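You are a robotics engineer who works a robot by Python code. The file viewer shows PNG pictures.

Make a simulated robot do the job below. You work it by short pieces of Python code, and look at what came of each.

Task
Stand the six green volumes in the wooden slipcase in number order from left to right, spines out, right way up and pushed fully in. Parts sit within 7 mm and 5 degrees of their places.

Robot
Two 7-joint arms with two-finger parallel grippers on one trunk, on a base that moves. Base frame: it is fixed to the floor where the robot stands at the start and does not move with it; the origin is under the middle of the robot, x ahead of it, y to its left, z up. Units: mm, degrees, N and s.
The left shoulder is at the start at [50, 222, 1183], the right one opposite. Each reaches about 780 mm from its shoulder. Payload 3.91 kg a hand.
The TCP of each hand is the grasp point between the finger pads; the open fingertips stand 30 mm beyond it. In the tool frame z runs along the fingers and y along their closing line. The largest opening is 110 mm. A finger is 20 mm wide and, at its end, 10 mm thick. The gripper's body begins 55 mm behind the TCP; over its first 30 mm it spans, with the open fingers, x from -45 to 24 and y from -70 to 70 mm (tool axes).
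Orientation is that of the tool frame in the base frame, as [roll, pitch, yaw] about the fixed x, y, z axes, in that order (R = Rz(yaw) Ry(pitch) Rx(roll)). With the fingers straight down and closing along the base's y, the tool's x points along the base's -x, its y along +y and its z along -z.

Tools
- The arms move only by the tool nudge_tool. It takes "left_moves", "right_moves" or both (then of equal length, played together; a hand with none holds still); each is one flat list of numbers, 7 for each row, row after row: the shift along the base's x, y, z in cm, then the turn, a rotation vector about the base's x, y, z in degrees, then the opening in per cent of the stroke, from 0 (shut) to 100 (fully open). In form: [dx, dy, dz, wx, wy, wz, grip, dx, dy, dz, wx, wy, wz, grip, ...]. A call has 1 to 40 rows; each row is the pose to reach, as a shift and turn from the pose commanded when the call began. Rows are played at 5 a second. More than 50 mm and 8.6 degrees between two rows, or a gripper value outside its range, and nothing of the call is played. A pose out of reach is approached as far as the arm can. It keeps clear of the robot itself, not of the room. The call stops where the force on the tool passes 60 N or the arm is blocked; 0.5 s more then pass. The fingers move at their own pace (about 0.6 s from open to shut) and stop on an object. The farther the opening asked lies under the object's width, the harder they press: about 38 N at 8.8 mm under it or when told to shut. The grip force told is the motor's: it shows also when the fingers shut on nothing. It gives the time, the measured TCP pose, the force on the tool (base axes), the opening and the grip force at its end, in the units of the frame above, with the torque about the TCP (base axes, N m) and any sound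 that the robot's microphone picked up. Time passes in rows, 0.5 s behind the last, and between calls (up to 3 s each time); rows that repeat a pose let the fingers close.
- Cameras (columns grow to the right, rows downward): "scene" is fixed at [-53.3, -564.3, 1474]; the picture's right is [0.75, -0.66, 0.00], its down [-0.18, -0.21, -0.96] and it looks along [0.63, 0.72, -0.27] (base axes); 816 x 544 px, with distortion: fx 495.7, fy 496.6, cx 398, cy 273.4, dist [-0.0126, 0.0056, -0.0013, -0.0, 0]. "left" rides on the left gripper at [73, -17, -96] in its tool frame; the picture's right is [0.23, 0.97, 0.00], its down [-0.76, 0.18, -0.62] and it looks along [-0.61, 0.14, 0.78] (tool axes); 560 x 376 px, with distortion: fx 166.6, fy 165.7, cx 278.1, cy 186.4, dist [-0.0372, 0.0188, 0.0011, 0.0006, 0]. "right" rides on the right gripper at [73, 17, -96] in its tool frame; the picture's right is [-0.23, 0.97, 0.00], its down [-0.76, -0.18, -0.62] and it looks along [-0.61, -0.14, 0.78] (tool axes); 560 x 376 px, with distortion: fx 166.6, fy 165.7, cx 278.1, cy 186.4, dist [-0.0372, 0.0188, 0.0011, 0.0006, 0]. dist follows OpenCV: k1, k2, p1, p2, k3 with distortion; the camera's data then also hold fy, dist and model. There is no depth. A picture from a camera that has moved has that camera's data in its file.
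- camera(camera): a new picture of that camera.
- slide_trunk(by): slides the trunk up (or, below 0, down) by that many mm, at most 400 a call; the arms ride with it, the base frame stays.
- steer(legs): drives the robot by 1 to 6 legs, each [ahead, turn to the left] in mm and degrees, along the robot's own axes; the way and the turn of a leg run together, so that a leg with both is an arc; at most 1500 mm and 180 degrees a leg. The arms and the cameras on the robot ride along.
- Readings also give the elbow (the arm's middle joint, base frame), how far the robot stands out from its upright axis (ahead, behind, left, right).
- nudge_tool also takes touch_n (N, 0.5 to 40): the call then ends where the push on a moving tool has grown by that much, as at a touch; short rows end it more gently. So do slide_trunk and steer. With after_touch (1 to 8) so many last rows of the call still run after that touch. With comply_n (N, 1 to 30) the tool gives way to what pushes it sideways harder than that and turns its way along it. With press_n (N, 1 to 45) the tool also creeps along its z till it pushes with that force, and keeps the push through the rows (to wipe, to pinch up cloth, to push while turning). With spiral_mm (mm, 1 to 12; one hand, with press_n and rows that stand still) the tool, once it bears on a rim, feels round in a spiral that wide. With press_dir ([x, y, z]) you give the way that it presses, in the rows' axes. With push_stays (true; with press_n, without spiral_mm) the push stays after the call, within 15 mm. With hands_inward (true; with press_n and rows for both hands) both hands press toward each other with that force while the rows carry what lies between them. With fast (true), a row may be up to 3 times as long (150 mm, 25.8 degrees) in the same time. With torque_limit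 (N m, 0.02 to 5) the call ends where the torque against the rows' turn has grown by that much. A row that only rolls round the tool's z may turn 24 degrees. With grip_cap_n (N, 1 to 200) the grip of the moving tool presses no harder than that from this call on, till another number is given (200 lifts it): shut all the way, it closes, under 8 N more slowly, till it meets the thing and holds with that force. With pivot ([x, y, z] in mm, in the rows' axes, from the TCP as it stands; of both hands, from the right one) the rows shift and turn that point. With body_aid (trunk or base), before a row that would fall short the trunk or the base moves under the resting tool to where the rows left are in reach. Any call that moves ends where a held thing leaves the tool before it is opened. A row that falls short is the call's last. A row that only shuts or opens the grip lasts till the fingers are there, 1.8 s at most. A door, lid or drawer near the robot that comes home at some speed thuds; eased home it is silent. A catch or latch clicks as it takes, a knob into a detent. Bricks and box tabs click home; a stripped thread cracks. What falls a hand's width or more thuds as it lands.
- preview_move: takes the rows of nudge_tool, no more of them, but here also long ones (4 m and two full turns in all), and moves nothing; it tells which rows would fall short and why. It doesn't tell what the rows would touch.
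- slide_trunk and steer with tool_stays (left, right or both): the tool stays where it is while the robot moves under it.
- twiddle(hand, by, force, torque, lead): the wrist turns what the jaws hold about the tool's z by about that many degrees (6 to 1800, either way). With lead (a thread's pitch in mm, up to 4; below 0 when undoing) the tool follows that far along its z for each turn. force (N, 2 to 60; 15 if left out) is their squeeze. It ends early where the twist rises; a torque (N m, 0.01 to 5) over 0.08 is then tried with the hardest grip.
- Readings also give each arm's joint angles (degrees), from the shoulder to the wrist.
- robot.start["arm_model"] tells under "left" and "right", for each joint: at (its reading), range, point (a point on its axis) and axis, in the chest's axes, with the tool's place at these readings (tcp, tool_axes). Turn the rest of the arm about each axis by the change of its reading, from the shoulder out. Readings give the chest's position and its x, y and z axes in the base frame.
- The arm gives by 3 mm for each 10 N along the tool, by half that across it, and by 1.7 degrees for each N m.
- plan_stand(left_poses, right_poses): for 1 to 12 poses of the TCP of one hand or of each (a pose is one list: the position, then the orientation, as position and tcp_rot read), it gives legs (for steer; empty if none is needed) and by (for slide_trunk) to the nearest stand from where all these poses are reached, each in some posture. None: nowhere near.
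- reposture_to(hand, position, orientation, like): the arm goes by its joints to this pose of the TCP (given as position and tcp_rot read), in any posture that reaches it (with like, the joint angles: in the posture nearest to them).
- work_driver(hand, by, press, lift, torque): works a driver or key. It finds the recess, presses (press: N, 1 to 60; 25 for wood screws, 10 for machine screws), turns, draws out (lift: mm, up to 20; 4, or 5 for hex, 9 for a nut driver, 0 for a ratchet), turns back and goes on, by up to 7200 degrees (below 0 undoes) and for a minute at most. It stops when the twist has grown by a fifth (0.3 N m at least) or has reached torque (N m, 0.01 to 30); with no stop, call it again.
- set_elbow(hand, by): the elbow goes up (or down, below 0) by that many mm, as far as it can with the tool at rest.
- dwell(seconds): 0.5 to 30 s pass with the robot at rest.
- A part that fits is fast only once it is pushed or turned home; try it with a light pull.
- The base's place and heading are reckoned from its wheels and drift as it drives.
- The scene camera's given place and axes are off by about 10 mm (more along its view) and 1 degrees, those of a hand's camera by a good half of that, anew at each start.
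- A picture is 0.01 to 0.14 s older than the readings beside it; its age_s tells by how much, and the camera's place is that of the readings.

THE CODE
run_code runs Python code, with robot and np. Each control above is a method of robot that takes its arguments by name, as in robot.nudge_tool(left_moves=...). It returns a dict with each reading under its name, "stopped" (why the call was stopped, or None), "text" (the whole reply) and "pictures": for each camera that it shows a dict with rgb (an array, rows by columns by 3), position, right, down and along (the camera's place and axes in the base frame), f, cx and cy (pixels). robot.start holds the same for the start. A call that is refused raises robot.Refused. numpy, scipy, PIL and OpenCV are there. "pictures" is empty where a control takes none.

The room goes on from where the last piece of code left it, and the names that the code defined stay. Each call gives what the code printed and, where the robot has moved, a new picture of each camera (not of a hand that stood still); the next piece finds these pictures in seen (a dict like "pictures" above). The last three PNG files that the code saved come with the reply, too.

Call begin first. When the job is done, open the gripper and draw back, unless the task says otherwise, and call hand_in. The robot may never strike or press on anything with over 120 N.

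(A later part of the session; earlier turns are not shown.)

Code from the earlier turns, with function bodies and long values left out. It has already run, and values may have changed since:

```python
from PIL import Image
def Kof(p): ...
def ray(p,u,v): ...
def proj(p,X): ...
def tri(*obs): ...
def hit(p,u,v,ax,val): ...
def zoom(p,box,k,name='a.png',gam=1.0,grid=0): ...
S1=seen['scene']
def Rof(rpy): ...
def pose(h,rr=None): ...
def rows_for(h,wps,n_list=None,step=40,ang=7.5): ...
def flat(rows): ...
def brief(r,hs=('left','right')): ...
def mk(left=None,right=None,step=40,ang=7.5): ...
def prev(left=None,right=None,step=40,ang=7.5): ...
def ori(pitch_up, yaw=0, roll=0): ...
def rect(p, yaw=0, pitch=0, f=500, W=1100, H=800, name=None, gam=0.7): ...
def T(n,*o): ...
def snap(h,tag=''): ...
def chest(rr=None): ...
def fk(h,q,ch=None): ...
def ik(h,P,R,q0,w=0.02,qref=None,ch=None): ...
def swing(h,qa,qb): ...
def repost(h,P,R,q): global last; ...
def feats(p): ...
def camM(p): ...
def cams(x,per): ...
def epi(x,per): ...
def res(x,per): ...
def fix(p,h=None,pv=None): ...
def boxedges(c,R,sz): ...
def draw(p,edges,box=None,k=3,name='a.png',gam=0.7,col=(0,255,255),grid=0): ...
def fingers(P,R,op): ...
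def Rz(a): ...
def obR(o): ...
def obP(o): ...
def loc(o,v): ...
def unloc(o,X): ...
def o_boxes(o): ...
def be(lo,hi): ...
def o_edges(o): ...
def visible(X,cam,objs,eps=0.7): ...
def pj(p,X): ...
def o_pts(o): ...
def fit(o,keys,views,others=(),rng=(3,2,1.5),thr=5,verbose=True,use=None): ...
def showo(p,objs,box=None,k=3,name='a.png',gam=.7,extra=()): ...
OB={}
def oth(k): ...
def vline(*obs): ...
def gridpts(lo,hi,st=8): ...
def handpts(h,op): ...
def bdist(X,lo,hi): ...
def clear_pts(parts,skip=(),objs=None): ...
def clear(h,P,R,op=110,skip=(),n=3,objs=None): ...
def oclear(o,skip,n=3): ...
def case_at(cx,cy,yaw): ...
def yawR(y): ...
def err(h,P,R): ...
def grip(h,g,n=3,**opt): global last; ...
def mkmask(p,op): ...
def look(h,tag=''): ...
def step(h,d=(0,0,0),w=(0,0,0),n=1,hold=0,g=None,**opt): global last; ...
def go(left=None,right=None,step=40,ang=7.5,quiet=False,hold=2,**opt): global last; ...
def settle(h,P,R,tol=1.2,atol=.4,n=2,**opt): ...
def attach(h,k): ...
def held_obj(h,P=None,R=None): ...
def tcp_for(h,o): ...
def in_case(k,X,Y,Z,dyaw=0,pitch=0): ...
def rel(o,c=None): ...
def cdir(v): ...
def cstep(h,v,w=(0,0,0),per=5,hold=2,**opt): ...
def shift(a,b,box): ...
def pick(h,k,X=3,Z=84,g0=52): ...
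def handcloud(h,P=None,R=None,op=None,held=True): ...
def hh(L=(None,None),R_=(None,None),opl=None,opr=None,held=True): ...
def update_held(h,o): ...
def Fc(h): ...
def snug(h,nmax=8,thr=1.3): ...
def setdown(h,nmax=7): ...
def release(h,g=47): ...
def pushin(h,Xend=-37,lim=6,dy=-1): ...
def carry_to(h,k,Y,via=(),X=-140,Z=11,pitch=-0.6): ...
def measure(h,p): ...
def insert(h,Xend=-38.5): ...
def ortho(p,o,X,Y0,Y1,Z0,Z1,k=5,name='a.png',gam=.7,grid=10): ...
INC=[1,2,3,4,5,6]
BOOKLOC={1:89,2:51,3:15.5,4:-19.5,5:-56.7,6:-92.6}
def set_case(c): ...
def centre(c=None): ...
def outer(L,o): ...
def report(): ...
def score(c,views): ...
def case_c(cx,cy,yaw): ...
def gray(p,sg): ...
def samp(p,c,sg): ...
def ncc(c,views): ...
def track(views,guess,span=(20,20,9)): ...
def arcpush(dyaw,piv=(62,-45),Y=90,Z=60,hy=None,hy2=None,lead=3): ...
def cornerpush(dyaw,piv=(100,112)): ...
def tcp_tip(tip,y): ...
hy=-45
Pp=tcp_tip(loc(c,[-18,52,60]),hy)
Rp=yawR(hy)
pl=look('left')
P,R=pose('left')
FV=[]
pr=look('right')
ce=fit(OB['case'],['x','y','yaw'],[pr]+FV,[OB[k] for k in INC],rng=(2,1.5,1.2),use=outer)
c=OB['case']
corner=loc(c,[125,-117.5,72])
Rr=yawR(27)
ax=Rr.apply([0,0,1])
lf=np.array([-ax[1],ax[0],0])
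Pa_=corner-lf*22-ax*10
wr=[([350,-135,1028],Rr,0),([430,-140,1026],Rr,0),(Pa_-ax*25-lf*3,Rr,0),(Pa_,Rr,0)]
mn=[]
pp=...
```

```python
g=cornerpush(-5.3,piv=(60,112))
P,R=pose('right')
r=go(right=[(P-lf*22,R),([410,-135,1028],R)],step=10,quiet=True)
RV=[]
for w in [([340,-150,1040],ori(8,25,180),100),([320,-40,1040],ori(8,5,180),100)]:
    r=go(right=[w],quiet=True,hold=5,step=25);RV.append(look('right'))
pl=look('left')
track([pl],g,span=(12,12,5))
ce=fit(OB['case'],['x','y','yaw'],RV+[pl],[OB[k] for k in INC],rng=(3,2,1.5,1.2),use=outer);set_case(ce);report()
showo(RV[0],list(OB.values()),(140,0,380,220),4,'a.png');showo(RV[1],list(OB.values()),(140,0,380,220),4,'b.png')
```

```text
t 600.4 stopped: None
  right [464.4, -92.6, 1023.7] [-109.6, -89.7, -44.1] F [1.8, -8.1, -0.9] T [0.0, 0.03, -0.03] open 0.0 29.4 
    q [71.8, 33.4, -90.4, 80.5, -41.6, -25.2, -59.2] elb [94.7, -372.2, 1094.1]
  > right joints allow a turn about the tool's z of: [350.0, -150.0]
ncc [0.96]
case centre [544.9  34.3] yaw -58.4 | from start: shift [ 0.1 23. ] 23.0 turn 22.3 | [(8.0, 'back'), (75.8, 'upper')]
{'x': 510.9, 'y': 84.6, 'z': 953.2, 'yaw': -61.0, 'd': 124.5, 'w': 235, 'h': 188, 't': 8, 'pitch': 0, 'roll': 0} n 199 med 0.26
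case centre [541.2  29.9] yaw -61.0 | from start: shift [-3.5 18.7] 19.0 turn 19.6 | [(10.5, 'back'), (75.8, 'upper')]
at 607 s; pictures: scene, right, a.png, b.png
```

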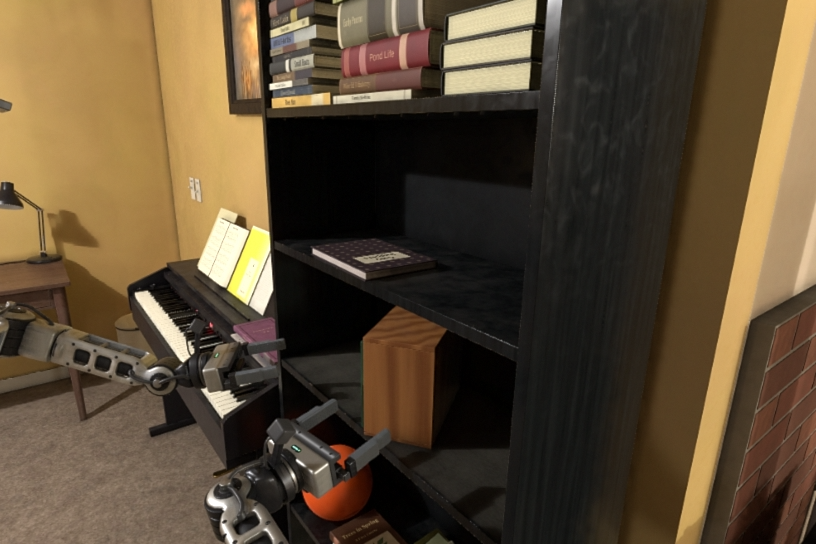

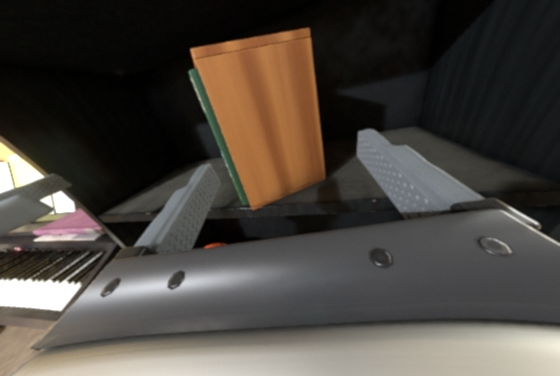

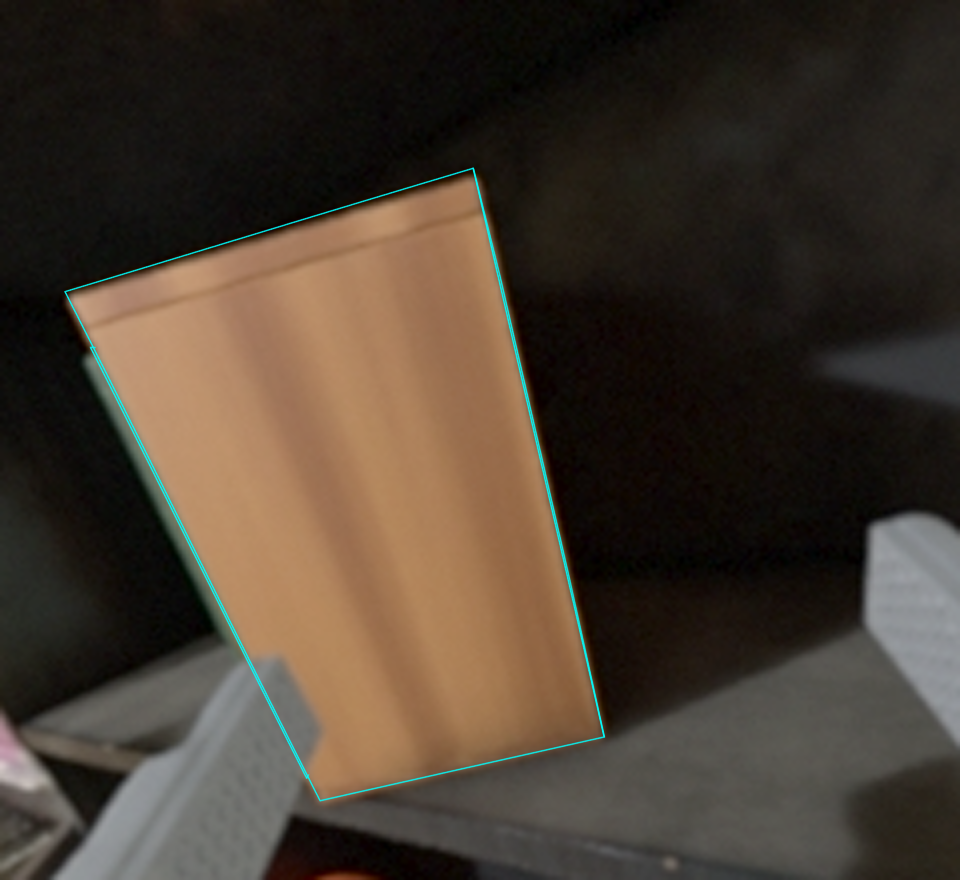

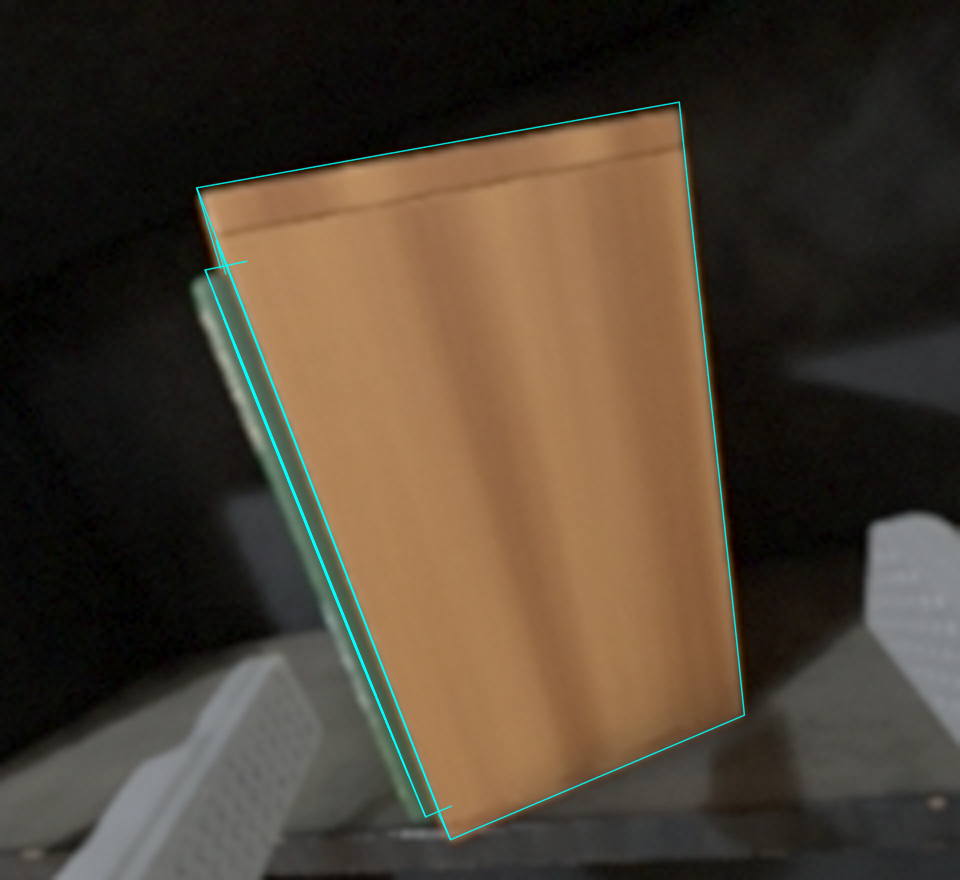

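```python
c=OB['case']
step('left',g=0,hold=3)
def home(k,hy):
    c=OB['case'];Y=BOOKLOC[k];Rp=yawR(hy)
    P0_=tcp_tip(loc(c,[-28,Y,72]),hy);P1=tcp_tip(loc(c,[-14,Y,72]),hy)
    print(k,'hands',hh((P1,Rp),opl=0),clear('left',P1,Rp,0,skip=(1,2,3,4,5,6,'case'),n=1))
    r=go(left=[(P0_,Rp,0)],step=15,quiet=True)
    r=go(left=[(P1,Rp,0)],step=5,quiet=True,hold=3)
    log=[]
    for i in range(16):
        r=step('left',cdir([1.2,0,0]),hold=3)
        P,R=pose('left');tip=unloc(c,P+R.apply([0,0,30]));f=Fc('left')[0]
        log.append((round(float(tip[0]),1),round(float(f),1)))
        if f<-4.8 or tip[0]>2: break
    print('   ',log,'Y',round(tip[1],1))
    step('left',cdir([-22,0,0]),n=2)
r=go(left=[([380,170,1030],yawR(-50),0)],quiet=True)
home(6,-58);home(5,-58)
pr=look('right');showo(pr,list(OB.values()),(140,0,380,220),4,'b.png')
```

```text
6 hands 56.0 [(27.2, 'body', 'shelf')]
    [(-10.3, 0.5), (-10.0, 0.6), (-10.1, 0.3), (-8.5, -1.2), (-8.4, -2.1), (-6.9, -2.3), (-6.7, -4.2), (-6.6, -6.5)] Y -93.0
5 hands 78.5 [(27.2, 'body', 'shelf')]
    [(-12.7, 0.1), (-12.0, -0.2), (-11.2, -0.3), (-10.9, 0.9), (-8.3, 0.4), (-7.9, -1.8), (-7.2, -1.6), (-6.7, -3.5), (-6.7, -5.3)] Y -56.3
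at 632 s; pictures: scene, left, b.png
```

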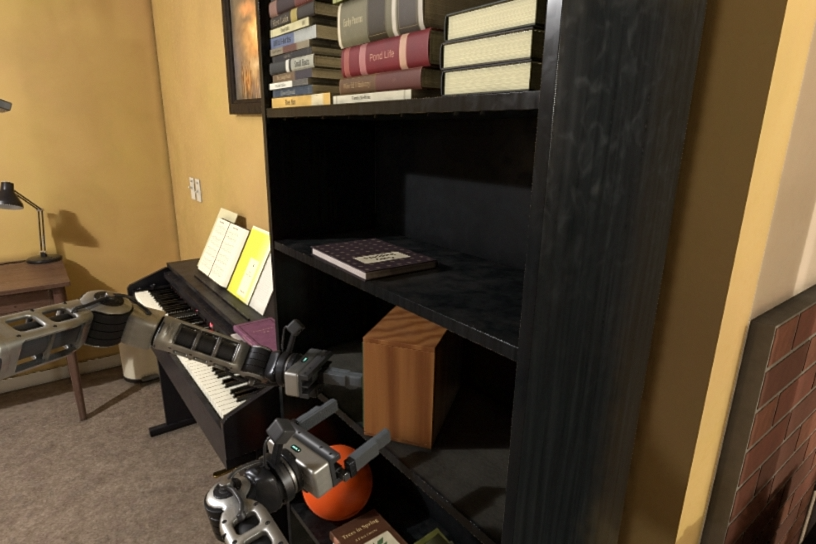

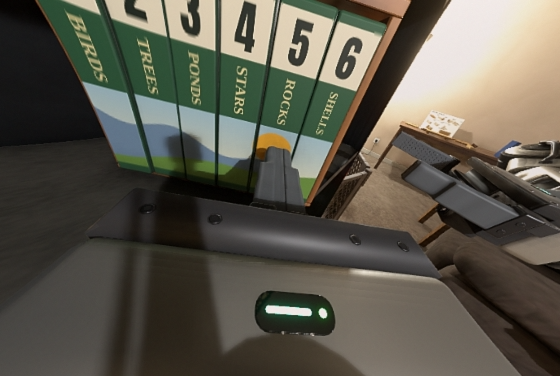

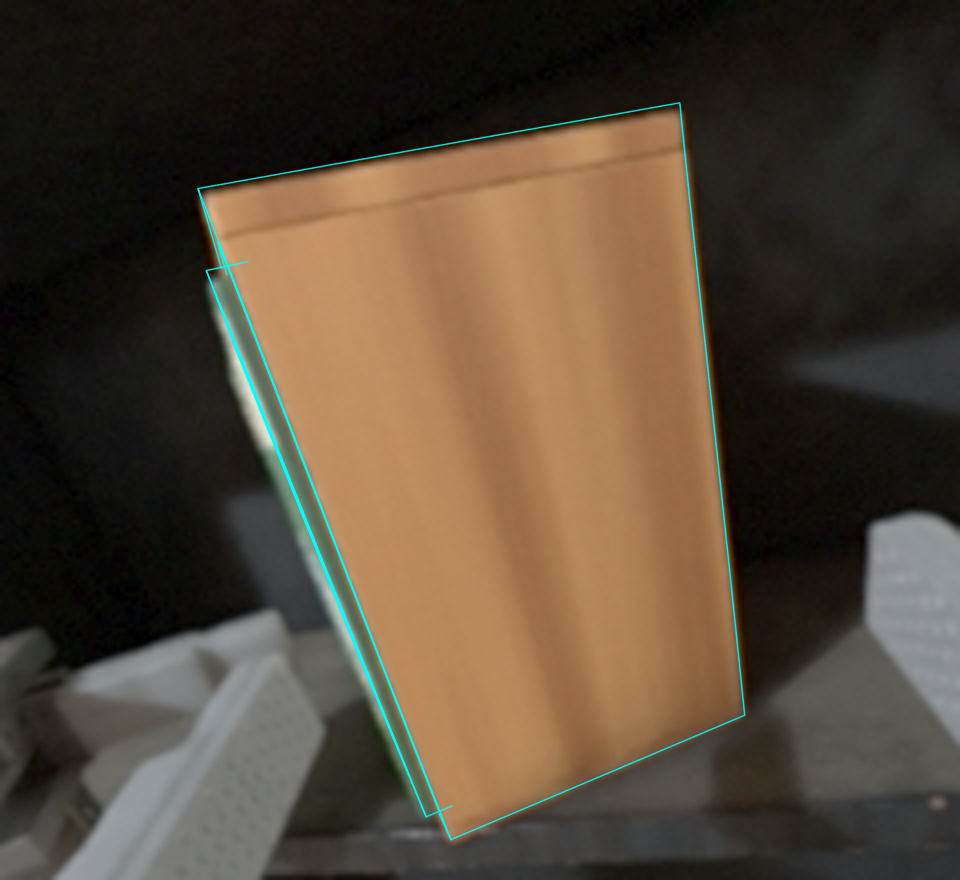

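```python
home(4,-56);home(3,-52);home(2,-47)
hy=-40;c=OB['case']
P1=tcp_tip(loc(c,[-3,89,72]),hy)
rr=robot.preview_move(**mk(left=[(tcp_tip(loc(c,[-28,89,72]),hy),yawR(hy),0),(P1,yawR(hy),0)],step=15));print(rr['text'])
if 'every row' in rr['text']: home(1,hy)
pr=look('right');showo(pr,list(OB.values()),(140,0,380,220),4,'b.png')
```

```text
4 hands 99.1 [(27.2, 'body', 'shelf')]
    [(-15.9, 0.0), (-14.1, 0.7), (-10.9, 0.1), (-11.5, -0.2), (-10.3, 0.0), (-8.5, -0.1), (-6.9, -1.0), (-6.7, -2.3), (-6.4, -4.8)] Y -21.0
3 hands 119.8 [(27.2, 'body', 'shelf')]
    [(-11.5, -0.2), (-10.6, -0.1), (-9.1, -1.6), (-7.6, -1.7), (-7.1, -3.5), (-7.6, -5.9)] Y 14.3
2 hands 143.0 [(27.2, 'body', 'shelf')]
    [(-15.3, -0.6), (-12.8, 0.6), (-11.4, 0.5), (-9.3, 0.8), (-9.4, -2.1), (-9.2, -3.9), (-8.9, -5.8)] Y 51.5
every row is in reach
1 hands 167.7 [(27.2, 'body', 'shelf')]
    [(-12.0, -2.4), (-11.4, -2.4), (-10.3, -4.5), (-10.2, -5.5)] Y 89.8
at 669 s; pictures: scene, left, b.png
```

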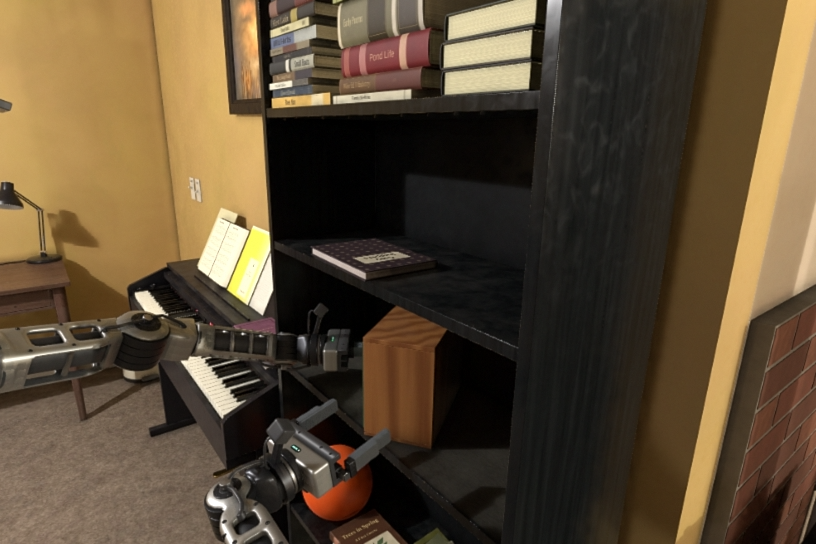

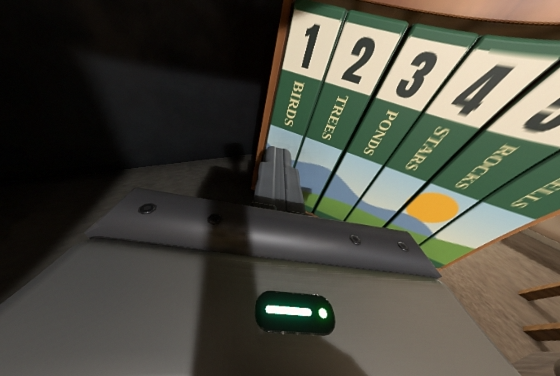

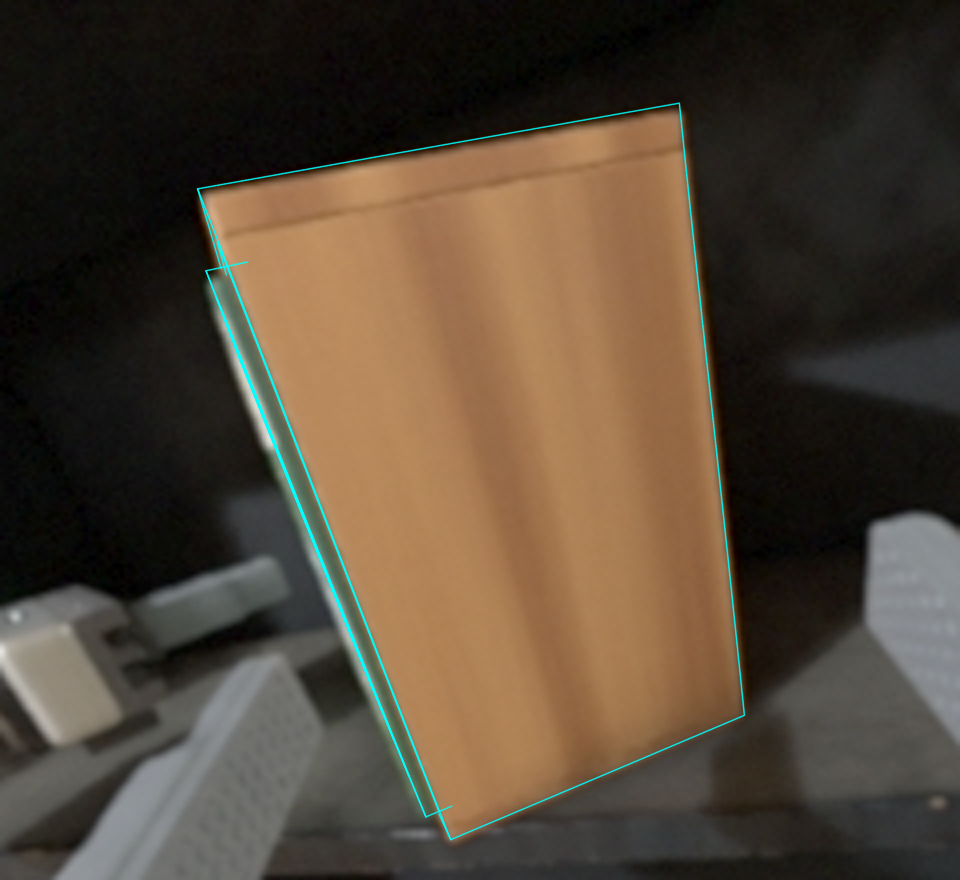

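```python
P,R=pose('left')
r=go(left=[(P+R.apply([0,0,-50]),R,0),([400,190,1030],ori(8,-45,180),100)],step=20,hold=5,quiet=True)
pl=look('left');ortho(pl,OB['case'],-6,-135,135,-15,205,k=4)
r=go(left=[([290,270,1050],ori(5,-30,180),100)],right=[([265,-170,1030],ori(0,15,180),100)],step=25,hold=5)
print(clear('left',*pose('left'),110,n=1),clear('right',*pose('right'),110,n=1))
sc=robot.camera(camera='scene')['pictures']['scene']
Image.fromarray(np.hstack([S1['rgb'][:,150:580],sc['rgb'][:,150:580]])).resize((1376,870),Image.LANCZOS).save('b.png')
report()
```

```text
t 673.7 stopped: None
  left [294.8, 272.2, 1050.2] [0.3, -85.1, 149.4] F [0.2, 1.1, -0.7] T [0.01, 0.0, -0.02] open 109.9 0.1 
    q [60.6, 81.8, -87.0, 115.9, -90.0, -27.2, -14.8] elb [-91.0, 512.5, 1144.0]
  right [265.7, -170.6, 1031.1] [108.2, -89.7, 86.7] F [0.2, 0.0, -0.2] T [0.02, 0.03, 0.01] open 109.7 0.0 
    q [59.9, 63.3, -91.5, 132.2, -36.7, -57.5, -76.8] elb [-25.2, -478.3, 1096.6]
  > left joints allow a turn about the tool's z of: [150.0, -180.0]
  > right joints allow a turn about the tool's z of: [360.0, -120.0]
[(124.5, 'tipB', 'shelf')] [(98.8, 'tipA', 'rwall')]
case centre [541.2  29.9] yaw -61.0 | from start: shift [-3.5 18.7] 19.0 turn 19.6 | [(10.5, 'back'), (75.8, 'upper')]
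at 674 s; pictures: scene, right, left, a.png, b.png
```

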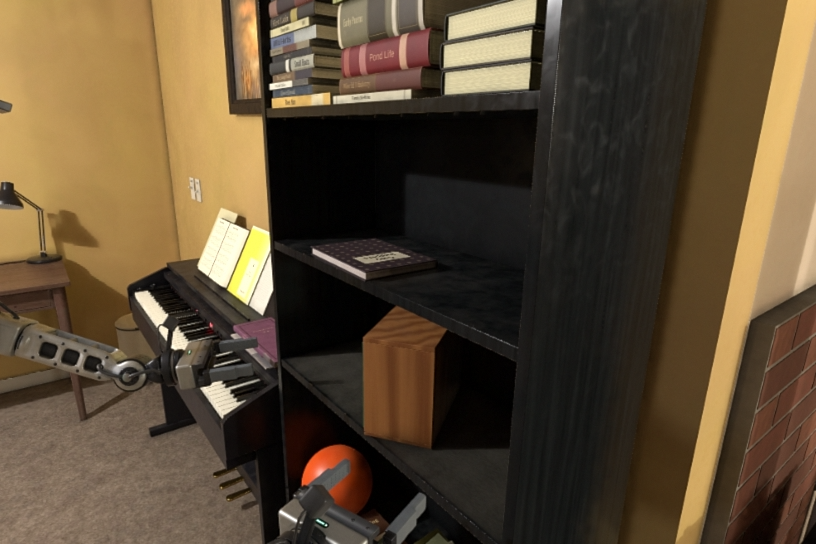

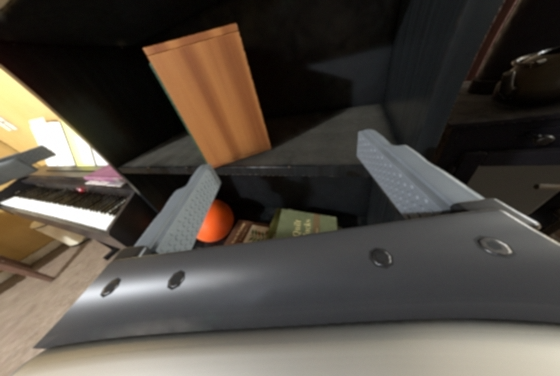

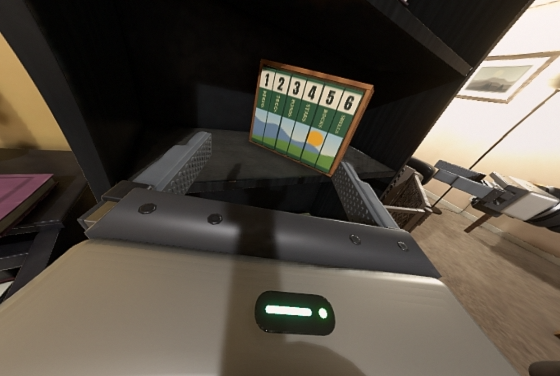

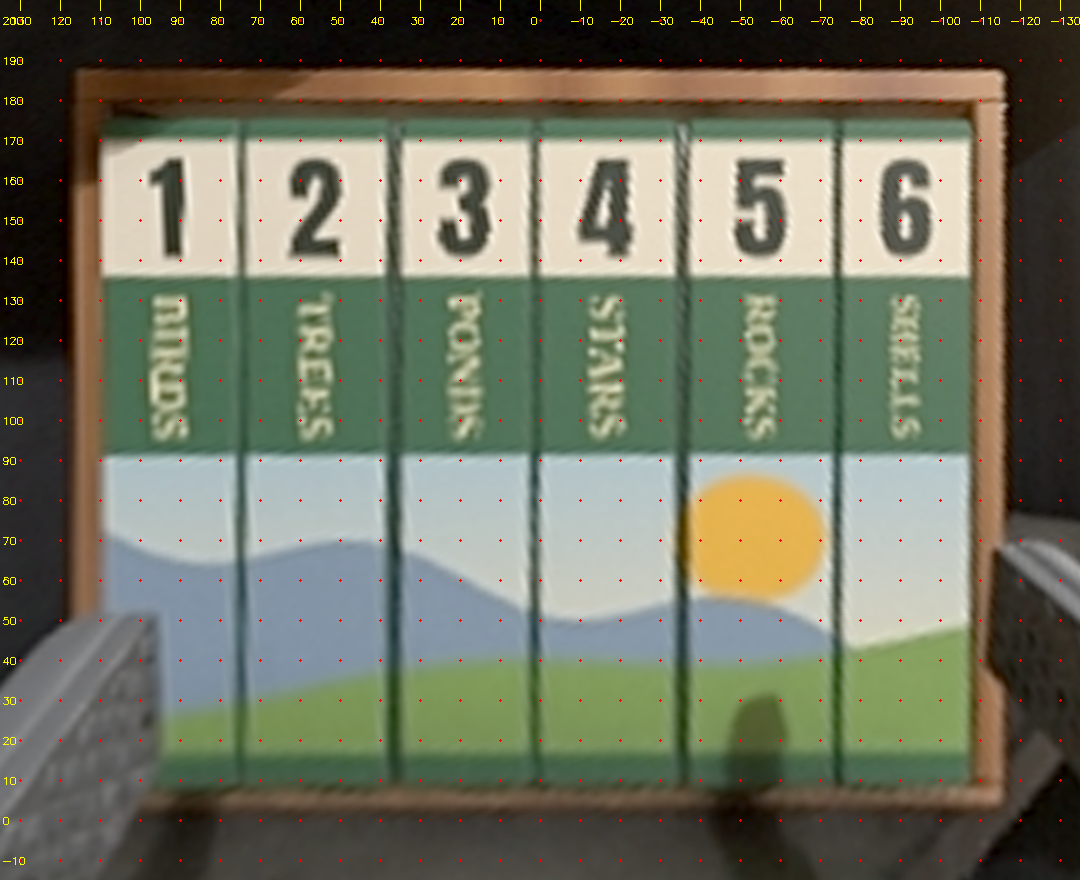

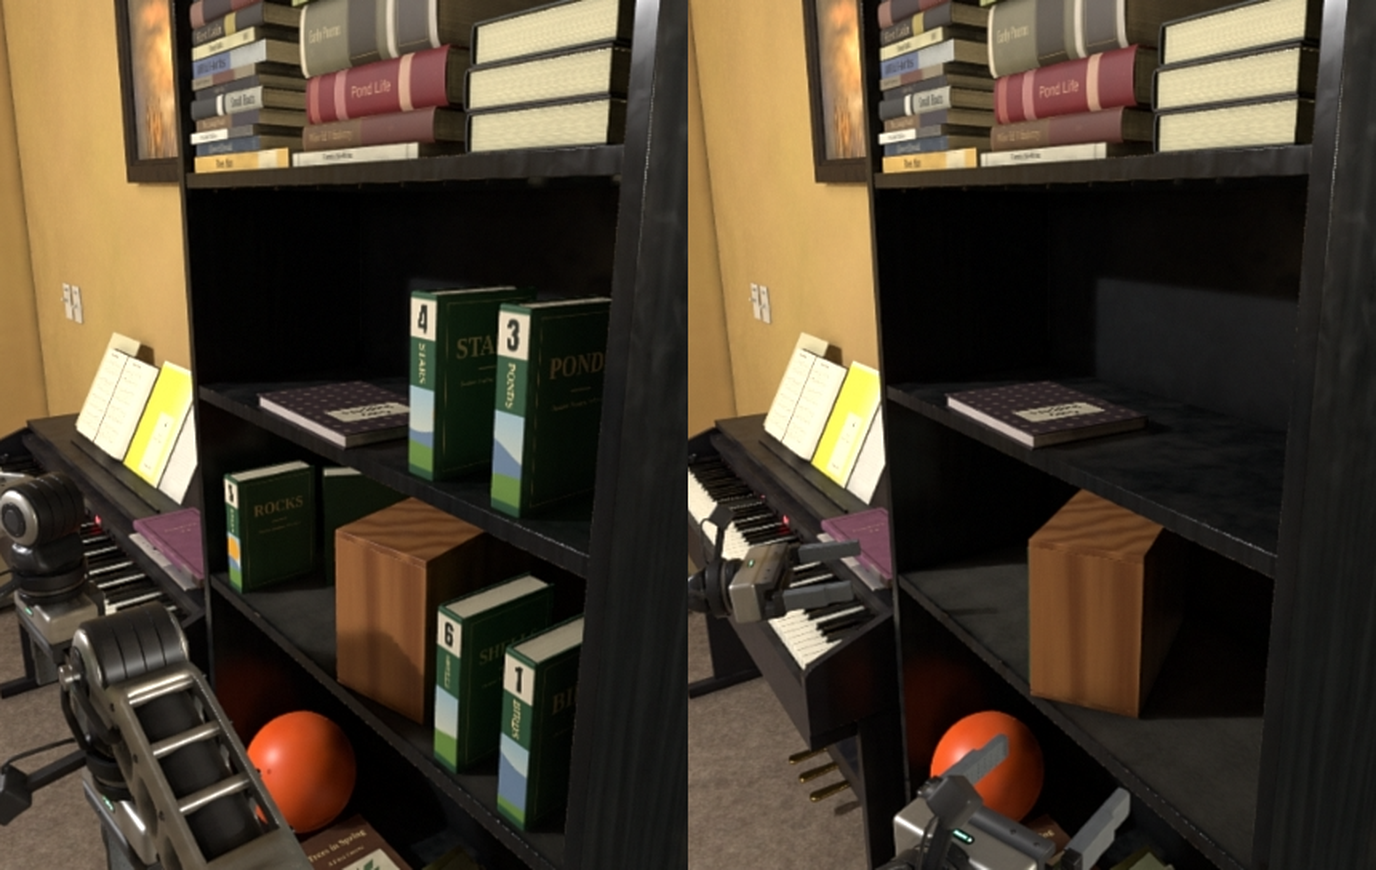

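Request:
hand_in()

```text
Handed in.
```

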